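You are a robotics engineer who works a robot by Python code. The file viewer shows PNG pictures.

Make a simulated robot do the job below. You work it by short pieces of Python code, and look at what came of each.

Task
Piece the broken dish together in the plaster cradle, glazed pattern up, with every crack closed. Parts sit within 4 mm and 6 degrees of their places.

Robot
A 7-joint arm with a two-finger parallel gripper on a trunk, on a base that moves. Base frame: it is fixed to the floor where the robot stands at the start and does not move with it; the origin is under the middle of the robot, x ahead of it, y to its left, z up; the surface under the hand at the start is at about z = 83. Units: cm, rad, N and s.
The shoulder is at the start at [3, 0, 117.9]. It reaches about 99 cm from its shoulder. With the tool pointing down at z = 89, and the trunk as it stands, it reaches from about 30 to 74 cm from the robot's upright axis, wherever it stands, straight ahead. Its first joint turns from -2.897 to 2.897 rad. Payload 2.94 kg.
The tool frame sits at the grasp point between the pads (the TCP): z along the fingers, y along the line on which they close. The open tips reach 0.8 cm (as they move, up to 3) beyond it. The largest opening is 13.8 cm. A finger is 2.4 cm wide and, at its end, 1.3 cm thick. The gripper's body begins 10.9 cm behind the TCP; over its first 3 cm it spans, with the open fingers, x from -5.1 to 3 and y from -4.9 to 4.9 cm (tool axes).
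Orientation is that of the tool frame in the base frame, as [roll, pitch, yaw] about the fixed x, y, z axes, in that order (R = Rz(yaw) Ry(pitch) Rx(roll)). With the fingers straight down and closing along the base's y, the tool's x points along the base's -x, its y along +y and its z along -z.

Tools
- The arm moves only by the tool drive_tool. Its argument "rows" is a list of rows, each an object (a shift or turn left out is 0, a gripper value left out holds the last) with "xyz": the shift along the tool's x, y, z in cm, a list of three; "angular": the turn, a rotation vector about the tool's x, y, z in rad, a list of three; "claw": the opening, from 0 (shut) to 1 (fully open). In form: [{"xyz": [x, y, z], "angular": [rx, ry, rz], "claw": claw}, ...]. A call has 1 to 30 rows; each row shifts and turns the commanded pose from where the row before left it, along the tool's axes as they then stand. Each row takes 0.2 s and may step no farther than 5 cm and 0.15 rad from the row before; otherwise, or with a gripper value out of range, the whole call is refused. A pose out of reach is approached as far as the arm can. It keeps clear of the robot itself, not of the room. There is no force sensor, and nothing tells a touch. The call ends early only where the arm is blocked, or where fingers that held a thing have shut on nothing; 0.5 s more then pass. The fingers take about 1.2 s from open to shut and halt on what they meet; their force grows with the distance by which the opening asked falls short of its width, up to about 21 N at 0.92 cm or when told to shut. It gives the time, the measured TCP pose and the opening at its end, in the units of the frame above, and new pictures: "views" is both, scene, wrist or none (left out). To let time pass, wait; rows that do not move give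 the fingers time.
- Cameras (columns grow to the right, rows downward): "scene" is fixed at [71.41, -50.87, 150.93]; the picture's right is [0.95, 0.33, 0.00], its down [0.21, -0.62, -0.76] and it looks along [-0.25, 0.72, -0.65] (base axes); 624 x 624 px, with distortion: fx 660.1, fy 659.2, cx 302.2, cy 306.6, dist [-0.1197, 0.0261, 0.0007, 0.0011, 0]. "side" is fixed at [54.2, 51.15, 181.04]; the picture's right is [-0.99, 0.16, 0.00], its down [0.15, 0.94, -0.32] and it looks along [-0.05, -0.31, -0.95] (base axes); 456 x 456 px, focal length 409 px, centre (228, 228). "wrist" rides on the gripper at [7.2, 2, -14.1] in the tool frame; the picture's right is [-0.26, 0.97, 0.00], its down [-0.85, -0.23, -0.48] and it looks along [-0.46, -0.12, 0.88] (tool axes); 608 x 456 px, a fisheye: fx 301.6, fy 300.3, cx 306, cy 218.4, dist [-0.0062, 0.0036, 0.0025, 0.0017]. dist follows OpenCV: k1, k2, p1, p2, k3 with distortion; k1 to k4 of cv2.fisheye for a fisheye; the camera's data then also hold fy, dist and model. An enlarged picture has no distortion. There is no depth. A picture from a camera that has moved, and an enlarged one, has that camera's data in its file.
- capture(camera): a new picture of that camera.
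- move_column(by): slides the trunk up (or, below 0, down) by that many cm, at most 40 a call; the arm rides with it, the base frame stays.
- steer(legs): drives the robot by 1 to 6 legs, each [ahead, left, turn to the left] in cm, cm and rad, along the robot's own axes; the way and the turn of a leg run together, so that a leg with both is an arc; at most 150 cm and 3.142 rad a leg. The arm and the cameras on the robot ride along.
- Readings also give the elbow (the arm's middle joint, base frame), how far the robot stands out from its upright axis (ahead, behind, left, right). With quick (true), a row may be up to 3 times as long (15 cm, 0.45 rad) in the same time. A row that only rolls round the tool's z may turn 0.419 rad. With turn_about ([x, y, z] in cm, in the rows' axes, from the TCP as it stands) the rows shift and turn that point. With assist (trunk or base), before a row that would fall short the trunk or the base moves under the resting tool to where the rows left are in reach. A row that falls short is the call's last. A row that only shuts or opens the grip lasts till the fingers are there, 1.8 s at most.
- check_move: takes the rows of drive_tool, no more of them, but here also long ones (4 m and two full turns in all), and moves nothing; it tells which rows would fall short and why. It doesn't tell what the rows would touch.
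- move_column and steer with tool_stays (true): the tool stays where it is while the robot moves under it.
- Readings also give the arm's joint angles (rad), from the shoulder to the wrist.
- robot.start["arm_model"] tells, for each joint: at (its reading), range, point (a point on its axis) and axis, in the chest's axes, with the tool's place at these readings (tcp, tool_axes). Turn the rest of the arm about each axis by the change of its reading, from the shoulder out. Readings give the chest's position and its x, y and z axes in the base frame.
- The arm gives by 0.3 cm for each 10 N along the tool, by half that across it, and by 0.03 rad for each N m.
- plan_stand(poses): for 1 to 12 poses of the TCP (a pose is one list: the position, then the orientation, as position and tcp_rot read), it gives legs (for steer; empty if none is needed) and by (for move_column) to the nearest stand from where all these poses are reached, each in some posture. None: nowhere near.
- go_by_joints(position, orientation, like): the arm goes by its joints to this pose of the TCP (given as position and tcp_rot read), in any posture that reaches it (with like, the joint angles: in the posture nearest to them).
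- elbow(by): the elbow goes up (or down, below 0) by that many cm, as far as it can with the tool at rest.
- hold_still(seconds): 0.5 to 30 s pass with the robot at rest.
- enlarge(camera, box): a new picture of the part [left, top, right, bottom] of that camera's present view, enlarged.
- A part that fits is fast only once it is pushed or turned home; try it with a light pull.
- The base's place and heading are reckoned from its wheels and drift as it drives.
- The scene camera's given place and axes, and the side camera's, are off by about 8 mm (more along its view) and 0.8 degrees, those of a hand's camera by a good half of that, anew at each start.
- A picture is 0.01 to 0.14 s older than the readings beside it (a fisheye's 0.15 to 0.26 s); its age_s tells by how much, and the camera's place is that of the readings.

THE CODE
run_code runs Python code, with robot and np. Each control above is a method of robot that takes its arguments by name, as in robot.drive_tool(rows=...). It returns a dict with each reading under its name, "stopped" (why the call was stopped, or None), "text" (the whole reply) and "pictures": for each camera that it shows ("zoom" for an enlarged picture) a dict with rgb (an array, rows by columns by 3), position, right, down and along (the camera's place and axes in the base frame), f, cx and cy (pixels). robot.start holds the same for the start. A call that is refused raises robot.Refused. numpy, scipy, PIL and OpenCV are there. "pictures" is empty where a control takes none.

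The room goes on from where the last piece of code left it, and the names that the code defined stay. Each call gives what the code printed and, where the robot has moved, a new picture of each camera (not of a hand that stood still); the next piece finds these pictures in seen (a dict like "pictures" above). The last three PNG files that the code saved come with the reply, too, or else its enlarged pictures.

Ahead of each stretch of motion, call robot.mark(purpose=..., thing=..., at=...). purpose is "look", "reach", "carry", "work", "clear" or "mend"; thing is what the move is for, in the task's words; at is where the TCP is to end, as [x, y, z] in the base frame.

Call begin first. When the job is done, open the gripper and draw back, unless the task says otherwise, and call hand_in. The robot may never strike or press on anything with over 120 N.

Request:
begin()

```text
The code runs in /workdir/runs/start0.
t: 0.0
position: [36.44, 23.22, 117.84]
tcp_rot: [3.14, -0.002, -3.141]
opening: 13.79
joint angles: [-0.602, 0.089, 0.007, 1.82, 0.0, 1.232, 0.609]
elbow: [8.07, 3.78, 153.36]
trunk travel left (down, up): [-39.9, 5.4]
robot x, y, heading: [0.05, 0.27, -0.001]
stands out: [41.5, 28.3, 32.6, 28.3]
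chest position: [-0.08, -0.02, 117.83]
chest axes: [[1.0, 0.0, 0.0], [0.0, 1.0, 0.0], [0.0, 0.0, 1.0]]
at 0 s; pictures: scene, wrist, side
```

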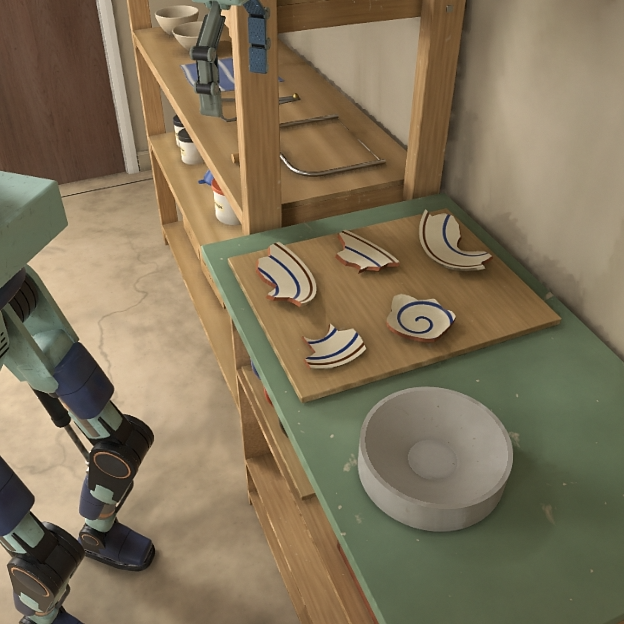

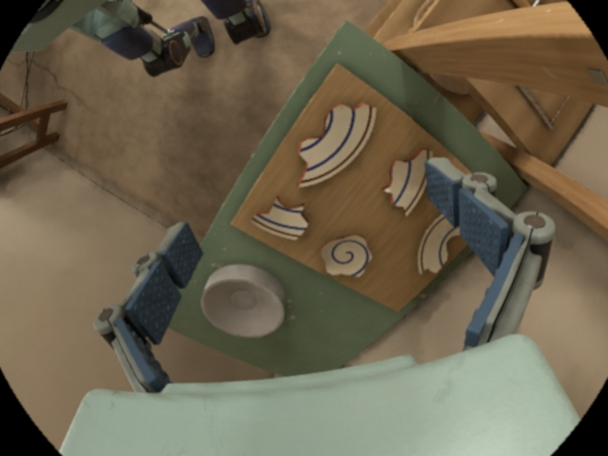

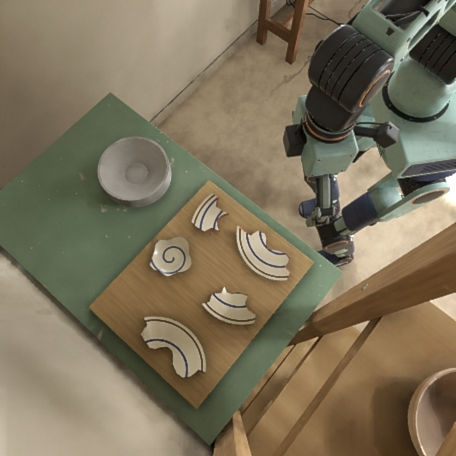

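```python
import cv2, os, pickle
from PIL import Image
print(robot.start.keys())
for k,v in robot.start['pictures'].items():
    print(k,{a:b for a,b in v.items() if a!='rgb'})
print(robot.start['arm_model'])
print(robot.start['text'])
r1=robot.enlarge(camera='side',box=[80,170,320,410])
r2=robot.enlarge(camera='scene',box=[230,180,530,400])
r3=robot.enlarge(camera='scene',box=[340,365,530,545])
for r in (r1,r2,r3):
    p=r['pictures']['zoom']; print(p['rgb'].shape,{a:b for a,b in p.items() if a!='rgb'})
```

```text
dict_keys(['stopped', 'text', 't', 'position', 'tcp_rot', 'opening', 'joint angles', 'elbow', 'trunk travel left (down, up)', 'robot x, y, heading', 'stands out', 'chest position', 'chest axes', 'pictures', 'arm_model'])
scene {'position': array([ 71.41, -50.87, 150.93]), 'right': array([0.9451, 0.3266, 0.    ]), 'down': array([ 0.2136, -0.618 , -0.7566]), 'along': array([-0.2471,  0.7151, -0.6539]), 'f': 660.1, 'cx': 302.2, 'cy': 306.6, 'fy': 659.2, 'dist': array([-0.1197,  0.0261,  0.0007,  0.0011,  0.    ]), 'model': 'radial', 'age_s': 0.033}
wrist {'position': array([ 29.19,  25.26, 131.91]), 'right': array([2.633e-01, 9.648e-01, 4.000e-04]), 'down': array([ 0.8482, -0.2317,  0.4763]), 'along': array([ 0.4597, -0.125 , -0.8793]), 'f': 301.6, 'cx': 306.0, 'cy': 218.4, 'fy': 300.3, 'dist': array([-0.0062,  0.0036,  0.0025,  0.0017]), 'model': 'fisheye', 'age_s': 0.172}
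side {'position': array([ 54.2 ,  51.15, 181.04]), 'right': array([-0.9873,  0.1588,  0.    ]), 'down': array([ 0.1505,  0.9359, -0.3185]), 'along': array([-0.0506, -0.3144, -0.9479]), 'f': 408.9, 'cx': 228.0, 'cy': 228.0, 'age_s': 0.02}
{'at': [-0.60161, 0.08849, 0.00733, 1.82003, -0.0007, 1.23308, 0.60912], 'range': [[-2.86234, 2.86234], [-1.46608, 2.05949], [-2.56563, 2.56563], [0.03491, 2.56563], [-2.86234, 2.86234], [-2.00713, 2.00713], [-3.00197, 3.00197]], 'point': [[3.0, 0.0, -14.0], [3.0, 0.0, 0.0], [3.79, 0.54, 10.76], [8.42, 3.75, 35.56], [18.02, 10.44, 35.07], [36.43, 23.29, 27.18], [36.43, 23.29, 20.18]], 'axis': [[0.0, 0.0, -1.0], [-0.566, 0.8244, 0.0], [0.0729, 0.0501, 0.9961], [-0.572, 0.8203, 0.0006], [0.7738, 0.5398, -0.3314], [-0.5722, 0.8201, 0.0], [0.0, 0.0, -1.0]], 'slides': [False, False, False, False, False, False, False], 'tcp': [36.43, 23.29, -0.02], 'tool_axes': [[-1.0, 0.0001, 0.0], [0.0001, 1.0, 0.0], [0.0, 0.0, -1.0]]}
t: 0.0
position: [36.44, 23.22, 117.84]
tcp_rot: [3.14, -0.002, -3.141]
opening: 13.79
joint angles: [-0.602, 0.089, 0.007, 1.82, 0.0, 1.232, 0.609]
elbow: [8.07, 3.78, 153.36]
trunk travel left (down, up): [-39.9, 5.4]
robot x, y, heading: [0.05, 0.27, -0.001]
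stands out: [41.5, 28.3, 32.6, 28.3]
chest position: [-0.08, -0.02, 117.83]
chest axes: [[1.0, 0.0, 0.0], [0.0, 1.0, 0.0], [0.0, 0.0, 1.0]]
(456, 456, 3) {'position': array([ 54.2 ,  51.15, 181.04]), 'right': array([-0.9873,  0.1588,  0.    ]), 'down': array([ 0.1505,  0.9359, -0.3185]), 'along': array([-0.0506, -0.3144, -0.9479]), 'f': 777.0, 'cx': 281.2, 'cy': 110.2, 'age_s': 0.02}
(624, 624, 3) {'position': array([ 71.41, -50.87, 150.93]), 'right': array([0.9451, 0.3266, 0.    ]), 'down': array([ 0.2136, -0.618 , -0.7566]), 'along': array([-0.2471,  0.7151, -0.6539]), 'f': 1352.3, 'cx': 148.8, 'cy': 347.0, 'age_s': 0.033}
(624, 624, 3) {'position': array([ 71.41, -50.87, 150.93]), 'right': array([0.9451, 0.3266, 0.    ]), 'down': array([ 0.2136, -0.618 , -0.7566]), 'along': array([-0.2471,  0.7151, -0.6539]), 'f': 2096.2, 'cx': -120.3, 'cy': -170.9, 'age_s': 0.033}
at 0 s; pictures: 002_zoom.png, 003_zoom.png, 004_zoom.png
```

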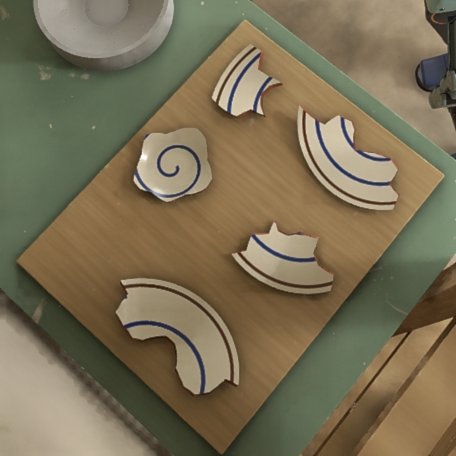

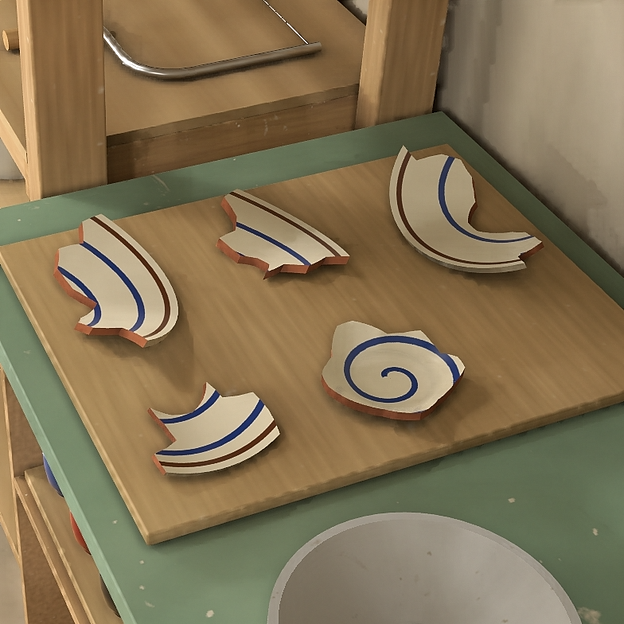

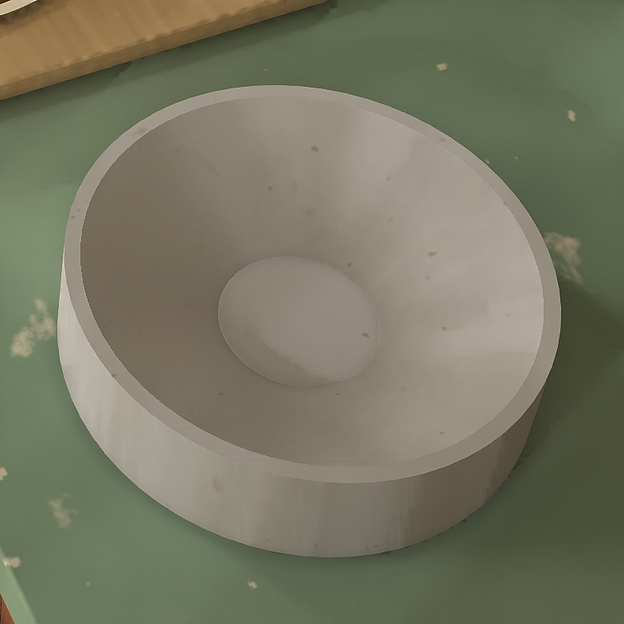

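```python
def zoom(cam,box):
    r=robot.enlarge(camera=cam,box=[float(b) for b in box]); return r['pictures']['zoom']
def info(p): return {a:b for a,b in p.items() if a!='rgb'}
def save(name,img): Image.fromarray(np.ascontiguousarray(img).astype(np.uint8)).save(name)
Z={}
sidec={'A':(209,213),'B':(263,253),'C':(171,257),'D':(229,306),'E':(174,347),'K':(135,172)}
scc={'A':(335,347),'B':(287,273),'C':(422,317),'D':(367,251),'E':(455,241)}
for k,(u,v) in sidec.items():
    h=40 if k!='K' else 44
    Z['side',k]=zoom('side',[u-h,v-h,u+h,v+h])
for k,(u,v) in scc.items():
    Z['scene',k]=zoom('scene',[u-52,v-52,u+52,v+52])
Z['scene','K']=r3['pictures']['zoom']
wc={'A':(281,219),'B':(338,143),'C':(346,256),'D':(408,182),'E':(440,240),'K':(243,300)}
for k,(u,v) in wc.items():
    Z['w0',k]=zoom('wrist',[u-64,v-48,u+64,v+48])
    print(info(Z['w0',k]),Z['w0',k]['rgb'].shape)
for c in ('side','scene','w0'):
    save(f'm_{c}.png',np.vstack([np.hstack([Z[c,k]['rgb'] for k in 'ABC']),np.hstack([Z[c,k]['rgb'] for k in 'DEK'])]))
```

```text
{'position': array([ 29.19,  25.26, 131.91]), 'right': array([2.633e-01, 9.648e-01, 4.000e-04]), 'down': array([ 0.8482, -0.2317,  0.4763]), 'along': array([ 0.4597, -0.125 , -0.8793]), 'f': 1387.3, 'cx': 425.6, 'cy': 300.7, 'age_s': 0.172} (608, 608, 3)
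{'position': array([ 29.19,  25.26, 131.91]), 'right': array([2.633e-01, 9.648e-01, 4.000e-04]), 'down': array([ 0.8482, -0.2317,  0.4763]), 'along': array([ 0.4597, -0.125 , -0.8793]), 'f': 1309.8, 'cx': 147.9, 'cy': 660.8, 'age_s': 0.172} (608, 608, 3)
{'position': array([ 29.19,  25.26, 131.91]), 'right': array([2.633e-01, 9.648e-01, 4.000e-04]), 'down': array([ 0.8482, -0.2317,  0.4763]), 'along': array([ 0.4597, -0.125 , -0.8793]), 'f': 1343.4, 'cx': 110.3, 'cy': 122.6, 'age_s': 0.172} (608, 608, 3)
{'position': array([ 29.19,  25.26, 131.91]), 'right': array([2.633e-01, 9.648e-01, 4.000e-04]), 'down': array([ 0.8482, -0.2317,  0.4763]), 'along': array([ 0.4597, -0.125 , -0.8793]), 'f': 1198.0, 'cx': -152.2, 'cy': 471.9, 'age_s': 0.172} (608, 608, 3)
{'position': array([ 29.19,  25.26, 131.91]), 'right': array([2.633e-01, 9.648e-01, 4.000e-04]), 'down': array([ 0.8482, -0.2317,  0.4763]), 'along': array([ 0.4597, -0.125 , -0.8793]), 'f': 1099.3, 'cx': -260.5, 'cy': 207.5, 'age_s': 0.172} (608, 608, 3)
{'position': array([ 29.19,  25.26, 131.91]), 'right': array([2.633e-01, 9.648e-01, 4.000e-04]), 'down': array([ 0.8482, -0.2317,  0.4763]), 'along': array([ 0.4597, -0.125 , -0.8793]), 'f': 1253.1, 'cx': 603.3, 'cy': -75.7, 'age_s': 0.172} (608, 608, 3)
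at 0 s; pictures: m_side.png, m_scene.png, m_w0.png
```

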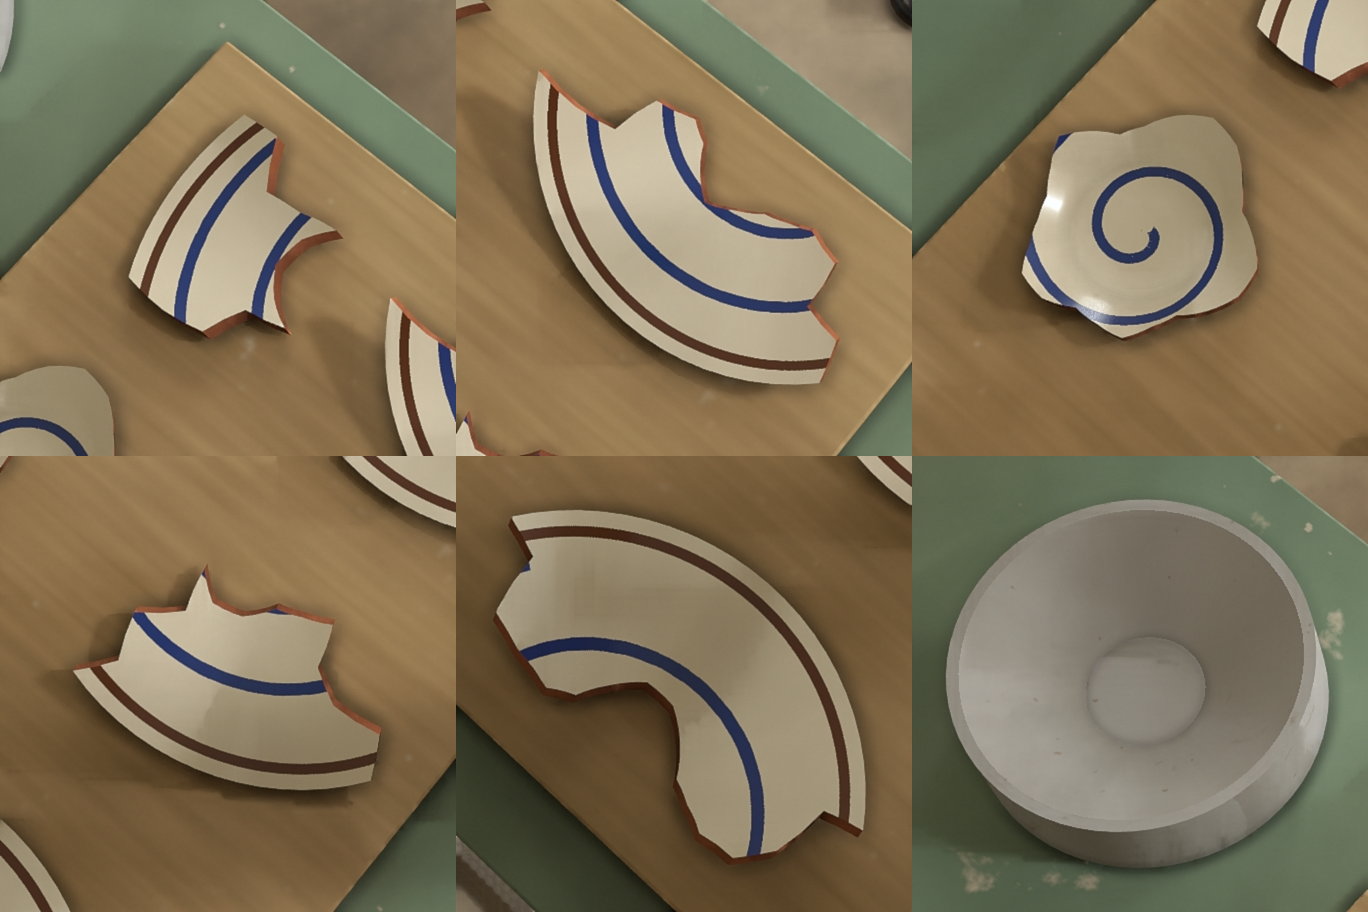

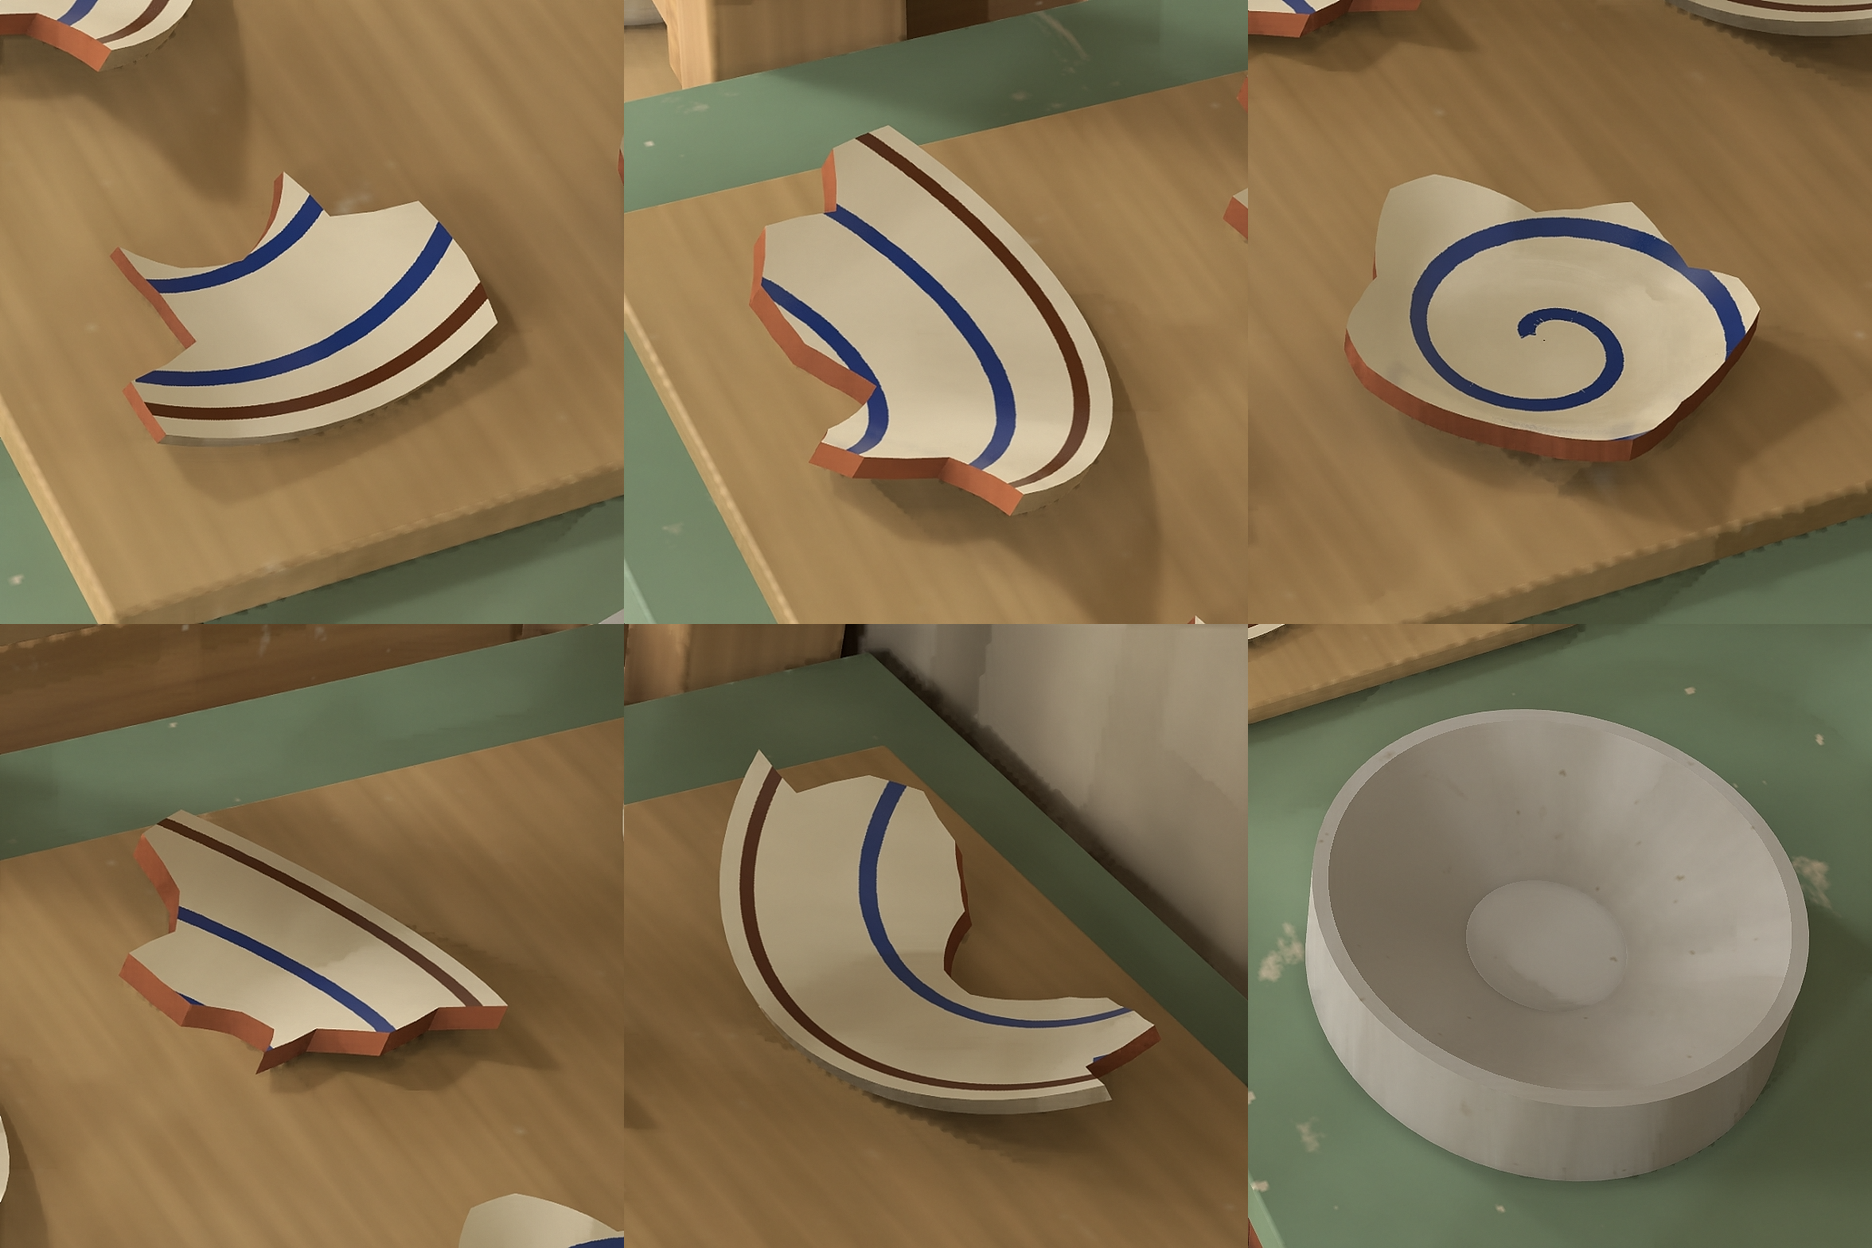

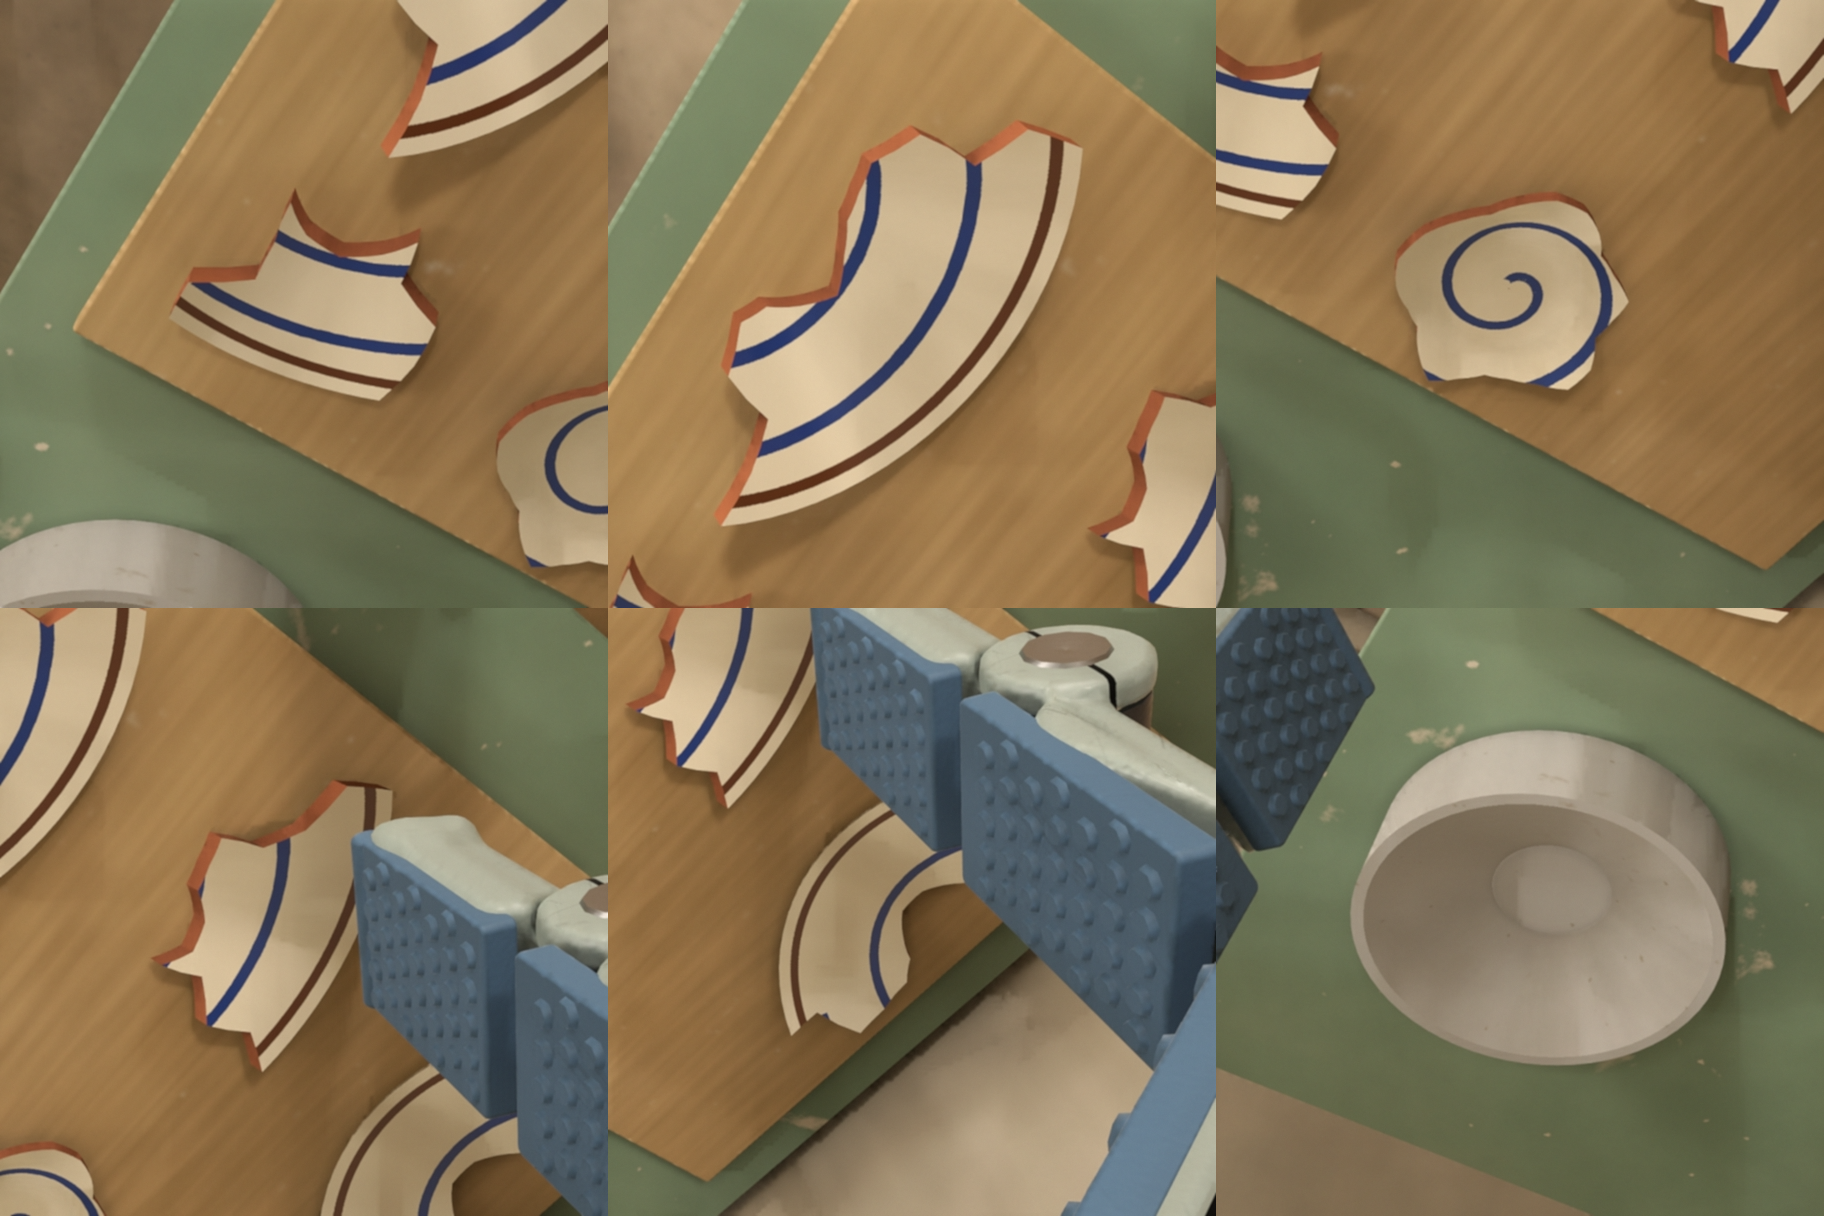

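```python
from scipy.spatial.transform import Rotation as Rot
from scipy.optimize import least_squares
def camR(p):
    M=np.array([p['right'],p['down'],p['along']],float); U,_,Vt=np.linalg.svd(M); return U@Vt
def ray(p,uv):
    uv=np.atleast_2d(uv).astype(float)
    d=np.c_[(uv[:,0]-p['cx'])/p['f'],(uv[:,1]-p['cy'])/p['f'],np.ones(len(uv))]@camR(p)
    return d/np.linalg.norm(d,axis=1,keepdims=True)
def proj(p,X):
    q=(np.atleast_2d(X)-p['position'])@camR(p).T
    return np.c_[q[:,0]/q[:,2]*p['f']+p['cx'],q[:,1]/q[:,2]*p['f']+p['cy']]
def tri(obs):
    A=np.zeros((3,3));b=np.zeros(3)
    for p,uv in obs:
        d=ray(p,uv)[0];M=np.eye(3)-np.outer(d,d);A+=M;b+=M@p['position']
    X=np.linalg.solve(A,b)
    e=[np.linalg.norm(np.cross(X-p['position'],ray(p,uv)[0])) for p,uv in obs]
    return X,np.round(e,2)
np.set_printoptions(precision=3,suppress=True,linewidth=160)
sA=[(247,115),(276,139),(267,191),(336,231),(284,326),(247,310),(205,334),(129,277),(227,42)]
cA=[(165,435),(132,380),(196,342),(119,247),(284,172),(329,216),(419,201),(497,322),(113,620)]
wA=[(171,317),(190,283),(257,278),(291,205),(418,243),(402,283),(436,327),(381,401),(75,326)]
for a,b,c in zip(sA,cA,wA):
    print(tri([(Z['side','A'],a),(Z['scene','A'],b),(Z['w0','A'],c)]))
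import time
t0=time.time()
T={'side':[],'scene':[],'w0':[]}
for u in range(0,350,100):
    for v in range(85,440,100):
        uu=min(u,456-114);vv=min(v,456-114)
        T['side'].append(zoom('side',[uu,vv,uu+114,vv+114]))
for u in (190,330,468):
    for v in (180,324,468):
        T['scene'].append(zoom('scene',[u,v,u+156,v+156]))
for u in (170,280,390):
    for v in (20,135,250):
        T['w0'].append(zoom('wrist',[u,v,u+130,v+130]))
print(time.time()-t0)
save('t.png',T['scene'][4]['rgb'])
```

```text
(array([51.687,  9.228, 85.147]), array([0.27, 0.15, 0.27]))
(array([50.487, 10.543, 85.234]), array([0.3 , 0.11, 0.34]))
(array([51.273, 12.804, 84.618]), array([0.21, 0.16, 0.25]))
(array([48.563, 15.137, 84.804]), array([0.3 , 0.12, 0.33]))
(array([51.481, 19.179, 84.631]), array([0.21, 0.17, 0.27]))
(array([52.983, 18.13 , 84.528]), array([0.24, 0.16, 0.28]))
(array([54.995, 18.995, 84.88 ]), array([0.31, 0.19, 0.34]))
(array([57.883, 15.833, 84.593]), array([0.23, 0.14, 0.25]))
(array([51.933,  4.813, 83.546]), array([0.21, 0.17, 0.27]))
27.02552556991577
at 0 s; pictures: t.png
```

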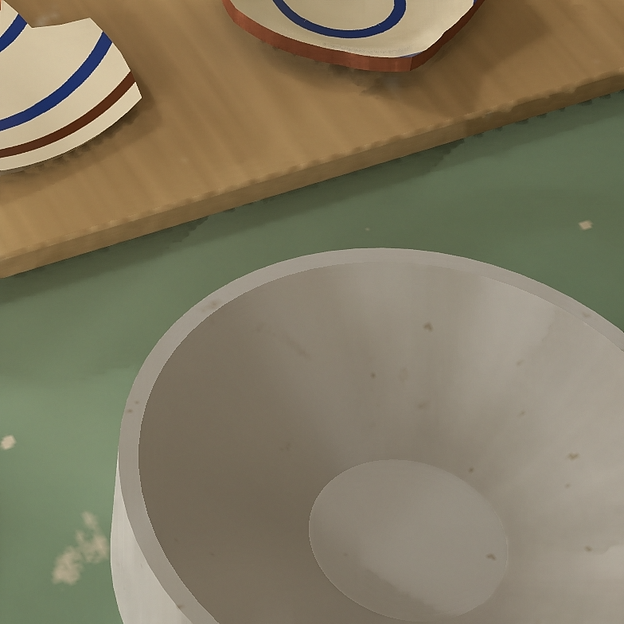

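```python
def ortho(tiles,z,x0,x1,y0,y1,s):
    xs=np.arange(x0,x1,1/s);ys=np.arange(y1,y0,-1/s)
    X,Y=np.meshgrid(xs,ys);P=np.c_[X.ravel(),Y.ravel(),np.full(X.size,z)]
    out=np.zeros(X.shape+(3,),np.uint8);best=np.zeros(X.shape)
    for p in tiles:
        uv=proj(p,P).astype(np.float32);h,w=p['rgb'].shape[:2]
        u=uv[:,0].reshape(X.shape);v=uv[:,1].reshape(X.shape)
        m=np.minimum(np.minimum(u,w-1-u),np.minimum(v,h-1-v))
        im=cv2.remap(p['rgb'],u,v,cv2.INTER_LINEAR)
        k=m>best;out[k]=im[k];best[k]=m[k]
    return out
for c in T:
    save(f'o_{c}.png',ortho(T[c],82.3,20,115,-30,70,12))
```

```text
at 0 s; pictures: o_side.png, o_scene.png, o_w0.png
```

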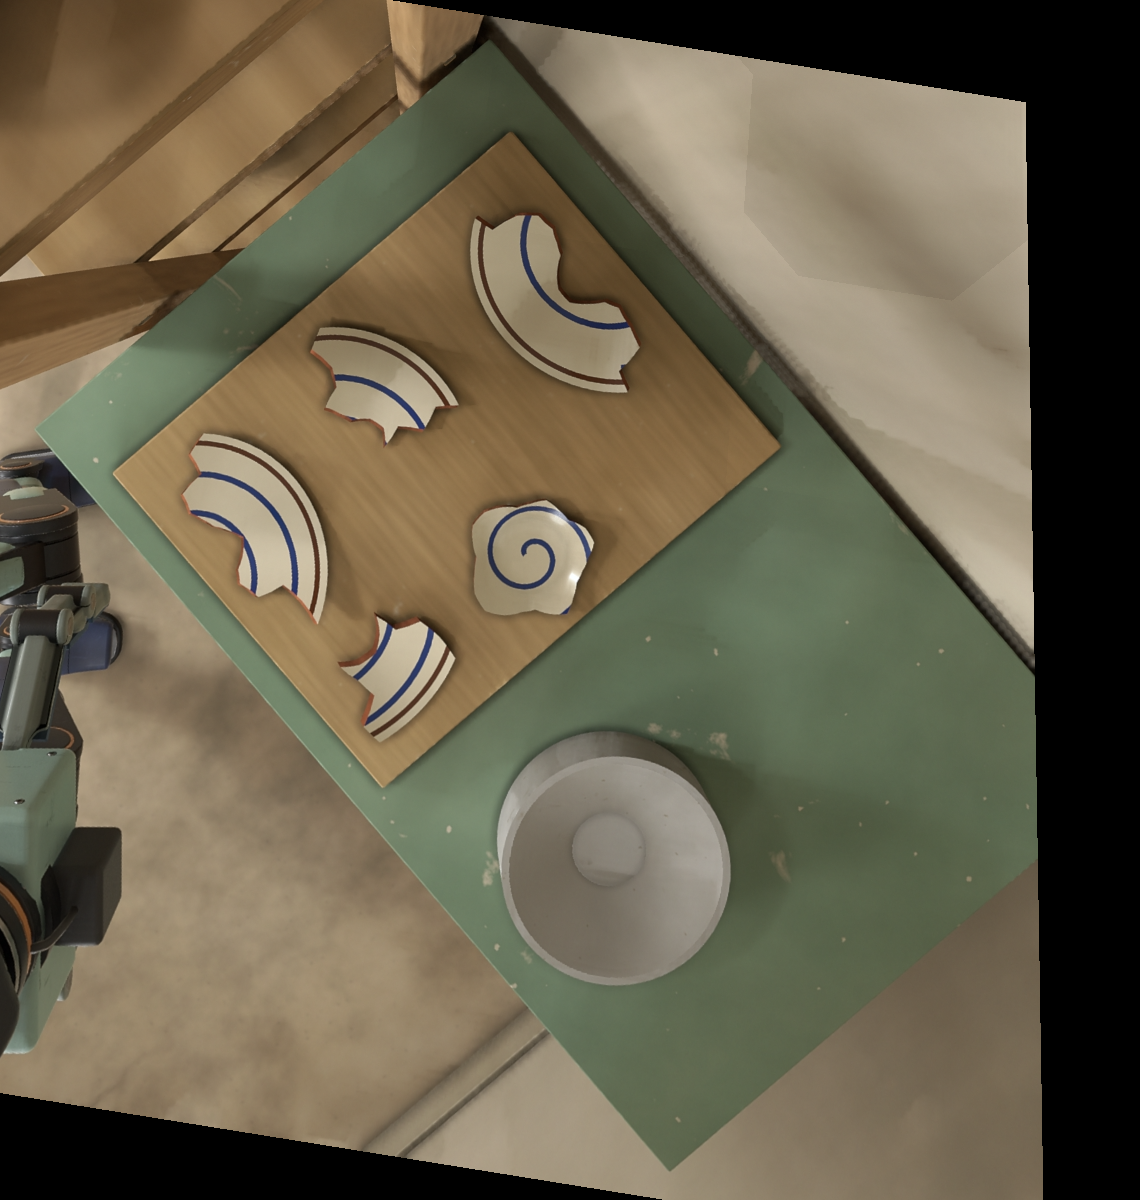

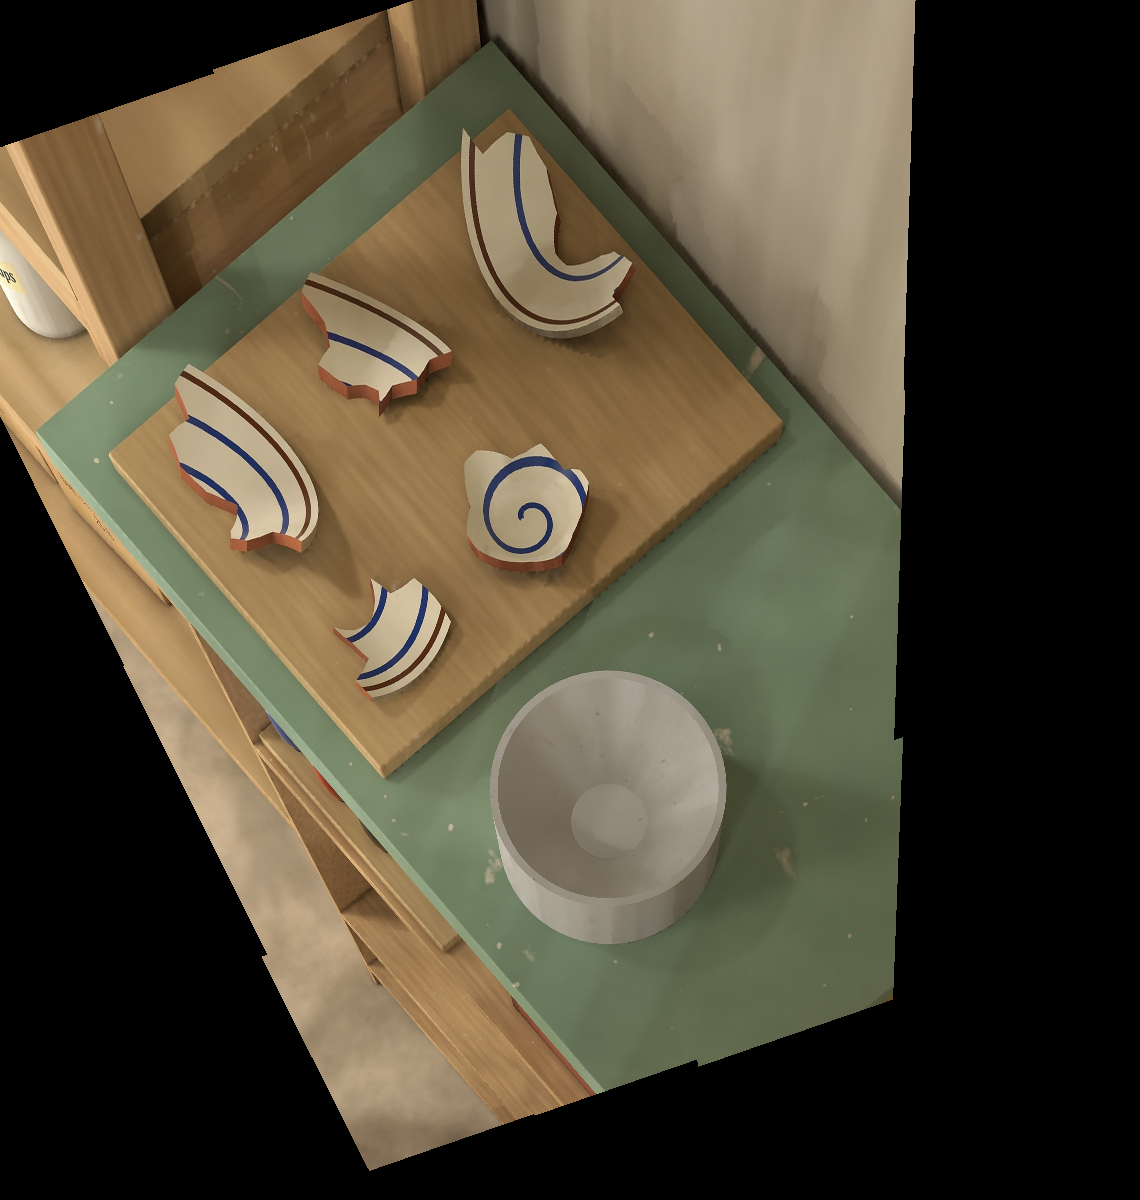

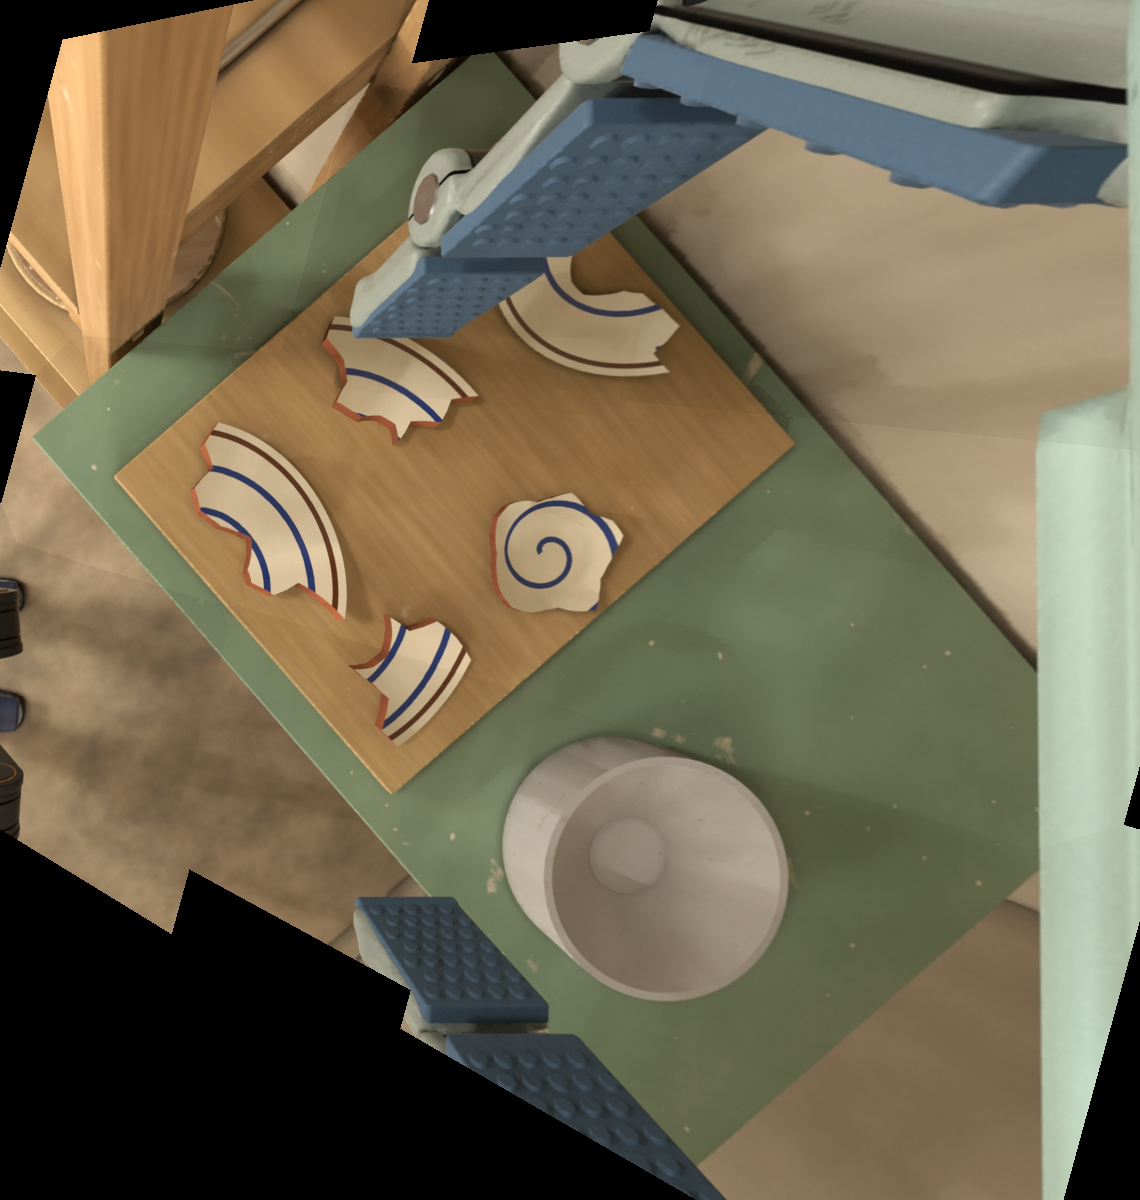

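```python
from scipy import ndimage as ndi
sp=np.array([(96,460),(111,402),(291,218),(327,266),(766,489),(648,638),(716,651),(449,829),(384,798),(349,765),(392,821),(497,947),(800,808),(843,940),(819,988),(846,714),(887,802),(860,825),(941,651),(919,663),(969,879),(678,1120),(916,853),(985,798)],float)
SP=np.c_[20+sp[:,0]/12,70-sp[:,1]/12,np.full(len(sp),82.3)]
def patch(tiles,X,h=1.2,s=40):
    return ortho(tiles,X[2],X[0]-h,X[0]+h-1e-6,X[1]-h+1e-6,X[1]+h,s)
def speck(tiles,X,h=1.2,s=40,rad=0.7):
    im=patch(tiles,X,h,s); f=im.astype(float)
    if (f.sum(2)==0).mean()>0.02: return None,im,0
    g=f[...,0]+0.3*f[...,2]-0.5*f[...,1]
    g=ndi.gaussian_filter(g,1.5); bg=cv2.medianBlur(np.clip(g,0,255).astype(np.uint8),41).astype(float); bg=ndi.gaussian_filter(bg,5); d=g-bg
    yy,xx=np.indices(d.shape); c=h*s
    m=np.hypot(xx-c,yy-c)<rad*s
    i=np.unravel_index(np.argmax(ndi.gaussian_filter(d,2)*m),d.shape); pk=d[i]
    lab,_=ndi.label(d>0.4*pk); k=lab==lab[i]; w=(np.minimum(d,0.8*pk)-0.4*pk)*k
    if pk<4 or k.sum()>900: return None,im,pk
    u=(w*xx).sum()/w.sum();v=(w*yy).sum()/w.sum()
    im=im.copy();cv2.circle(im,(int(round(u)),int(round(v))),14,(255,0,0),1)
    return np.array([X[0]-h+u/s,X[1]+h-v/s,X[2]]),im,pk
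def normc(p,X):
    q=(np.atleast_2d(X)-p['position'])@camR(p).T; return q[:,:2]/q[:,2:]
OBS={}
rows=[]
for c in T:
    ims=[]
    for i,X in enumerate(SP):
        off={'side':np.zeros(3),'scene':np.array([0.006*(X[0]-25),0.25*(X[0]-25)/60,0]),'w0':np.array([0.012*(X[0]-42),-0.45,0])}[c]
        Y,im,pk=speck(T[c],X+off,rad=0.5)
        if Y is not None: OBS[c,i]=normc(T[c][0],Y)[0]
        im=im.copy();cv2.putText(im,str(i),(2,12),0,0.4,(255,255,0));ims.append(im)
    rows.append(ims)
save('t.png',np.vstack([np.hstack(r[:12]) for r in rows]+[np.hstack(r[12:]) for r in rows]))
```

```text
at 0 s; pictures: t.png
```

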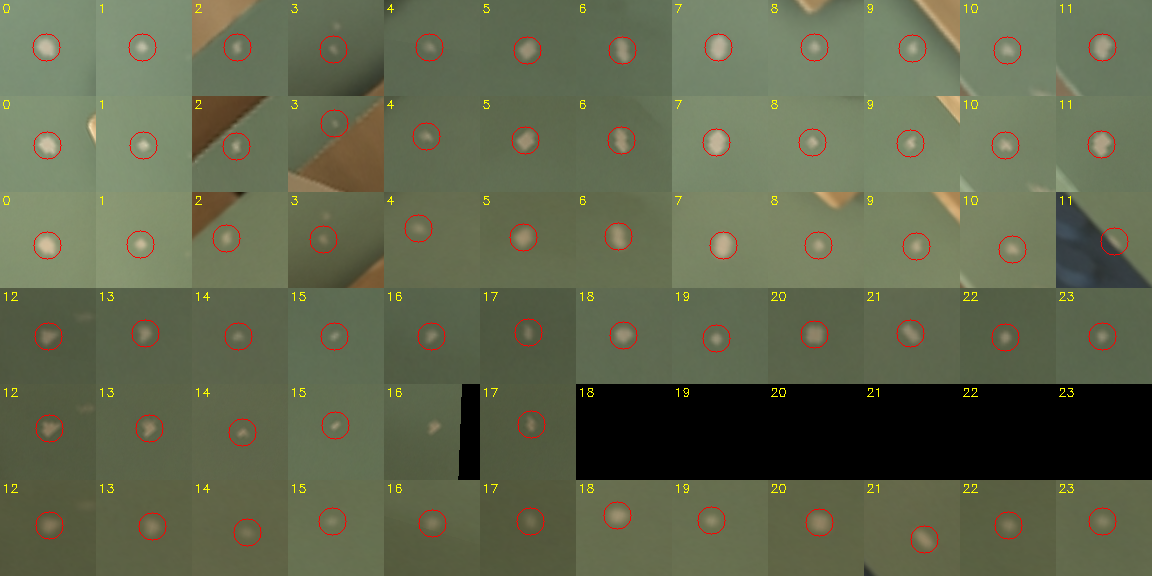

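```python
OBS.pop(('scene',3),None);OBS.pop(('w0',11),None)
def pose_of(r):
    M=np.eye(4);M[:3,:3]=Rot.from_euler('xyz',r['tcp_rot']).as_matrix();M[:3,3]=r['position'];return M
NOM={c:(np.array(T[c][0]['position']),camR(T[c][0])) for c in T}
FW={'side':409*4,'scene':660*4}
def camfix(c,d):
    C,R=NOM[c]; return C+d[3:6]@R, Rot.from_rotvec(d[:3]).as_matrix()@R
def BA():
    n=len(SP)
    def unpack(x):
        cams={}
        for c in NOM:
            d=x[0:6] if c=='side' else x[6:12] if c=='scene' else x[12:18]
            cams[c]=camfix(c,d)
        return cams,np.c_[x[19:19+2*n].reshape(n,2),np.full(n,x[18])]
    def res(x):
        cams,P=unpack(x);r=[]
        for (c,i),o in OBS.items():
            C,R=cams[c];q=R@(P[i]-C);r+=list((q[:2]/q[2]-o)*q[2]/0.02)
        r+=list(x[0:3]/0.009)+list(x[3:6]/[0.5,0.5,0.9])+list(x[6:9]/0.009)+list(x[9:12]/[0.5,0.5,0.9])+list(x[12:15]/0.005)+list(x[15:18]/[0.28,0.28,0.5])
        return np.array(r)
    x0=np.r_[np.zeros(18),82.3,SP[:,:2].ravel()]
    s=least_squares(res,x0,x_scale='jac',loss='soft_l1',f_scale=2)
    cov=np.linalg.inv(s.jac.T@s.jac)
    print(s.x[:19].round(4));print(np.sqrt(np.diag(cov))[:23].round(4));print('rms',np.sqrt(np.mean(s.fun[:-18]**2))*0.02, np.abs(s.fun[:-18]).max()*0.02)
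    return unpack(s.x),s.x
(CAM,SPX),xba=BA()
def fixp(p,c):
    q=dict(p);C,R=CAM[c];q['position']=C;q['right'],q['down'],q['along']=R;return q
for a,b,c in zip(sA,cA,wA):
    print(tri([(fixp(Z['side','A'],'side'),a),(fixp(Z['scene','A'],'scene'),b),(fixp(Z['w0','A'],'w0'),c)]))
```

```text
[-0.002  0.001  0.005  0.276 -0.217 -0.06  -0.007  0.004 -0.    -0.024  0.415  0.412 -0.003 -0.001 -0.003  0.117  0.092 -0.171 82.916]
[0.001 0.002 0.003 0.298 0.281 0.569 0.001 0.003 0.002 0.343 0.417 0.626 0.001 0.002 0.003 0.242 0.25  0.35  0.492 0.274 0.262 0.275 0.276]
rms 0.0027915557320642432 0.009331910926170747
(array([51.415,  9.22 , 85.48 ]), array([0.1 , 0.04, 0.08]))
(array([50.215, 10.531, 85.577]), array([0.05, 0.03, 0.05]))
(array([50.988, 12.791, 84.981]), array([0.06, 0.02, 0.05]))
(array([48.284, 15.114, 85.188]), array([0.07, 0.03, 0.07]))
(array([51.172, 19.147, 85.042]), array([0.05, 0.03, 0.03]))
(array([52.67 , 18.104, 84.927]), array([0.05, 0.03, 0.04]))
(array([54.669, 18.967, 85.276]), array([0.11, 0.05, 0.08]))
(array([57.553, 15.82 , 84.961]), array([0.05, 0.03, 0.06]))
(array([51.669,  4.818, 83.868]), array([0.06, 0.04, 0.06]))
at 0 s; pictures: none, as the robot has not moved
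```

```python
try:
    import skimage; print('skimage')
except Exception as e: print(e)
try:
    import matplotlib; print('mpl')
except Exception as e: print(e)
print(os.cpu_count())
CEN={'A':(53,14.5,85),'B':(42,27,85.5),'C':(64.3,24,85),'D':(51.5,38.5,85),'E':(64.5,44,85.5)}
def shardmask(p,X):
    f=cv2.GaussianBlur(p['rgb'].astype(np.float32),(0,0),0.8)
    R,G,B=f[...,0],f[...,1],f[...,2]
    white=(B/(R+1)>0.63)&(G/(R+1)>0.84)&(G<R*1.0)&(R>70)
    blue=(B>R*1.05)&(B>G)
    return white,blue,f
ims=[]
for c in ('side','scene','w0'):
    row=[]
    for k in 'ABCDE':
        p=Z[c,k];w,b,f=shardmask(p,None)
        im=p['rgb'].copy();im[w]=(255,255,255);im[b]=(0,0,255)
        row.append(cv2.resize(im,(400,400),interpolation=cv2.INTER_AREA))
    ims.append(np.hstack(row))
save('t.png',np.vstack(ims))
for c,pts in (('side',[(230,240),(170,215),(205,225),(100,350),(275,170),(150,310)]),('scene',[(280,310),(300,400),(350,335),(100,200),(170,320),(250,470),(250,442)]),('w0',[(330,300),(290,362),(300,330),(300,100),(230,274)])):
    print(c,[tuple(int(x) for x in Z[c,'A']['rgb'][v,u]) for u,v in pts])
```

```text
No module named 'skimage'
No module named 'matplotlib'
2
side [(193, 180, 153), (160, 141, 118), (42, 56, 99), (135, 108, 73), (143, 83, 53), (68, 50, 28)]
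scene [(198, 181, 150), (84, 48, 28), (29, 47, 95), (161, 130, 85), (149, 87, 59), (144, 113, 72), (117, 99, 74)]
w0 [(196, 174, 139), (83, 52, 31), (40, 51, 88), (157, 120, 74), (147, 81, 50)]
at 0 s; pictures: t.png
```

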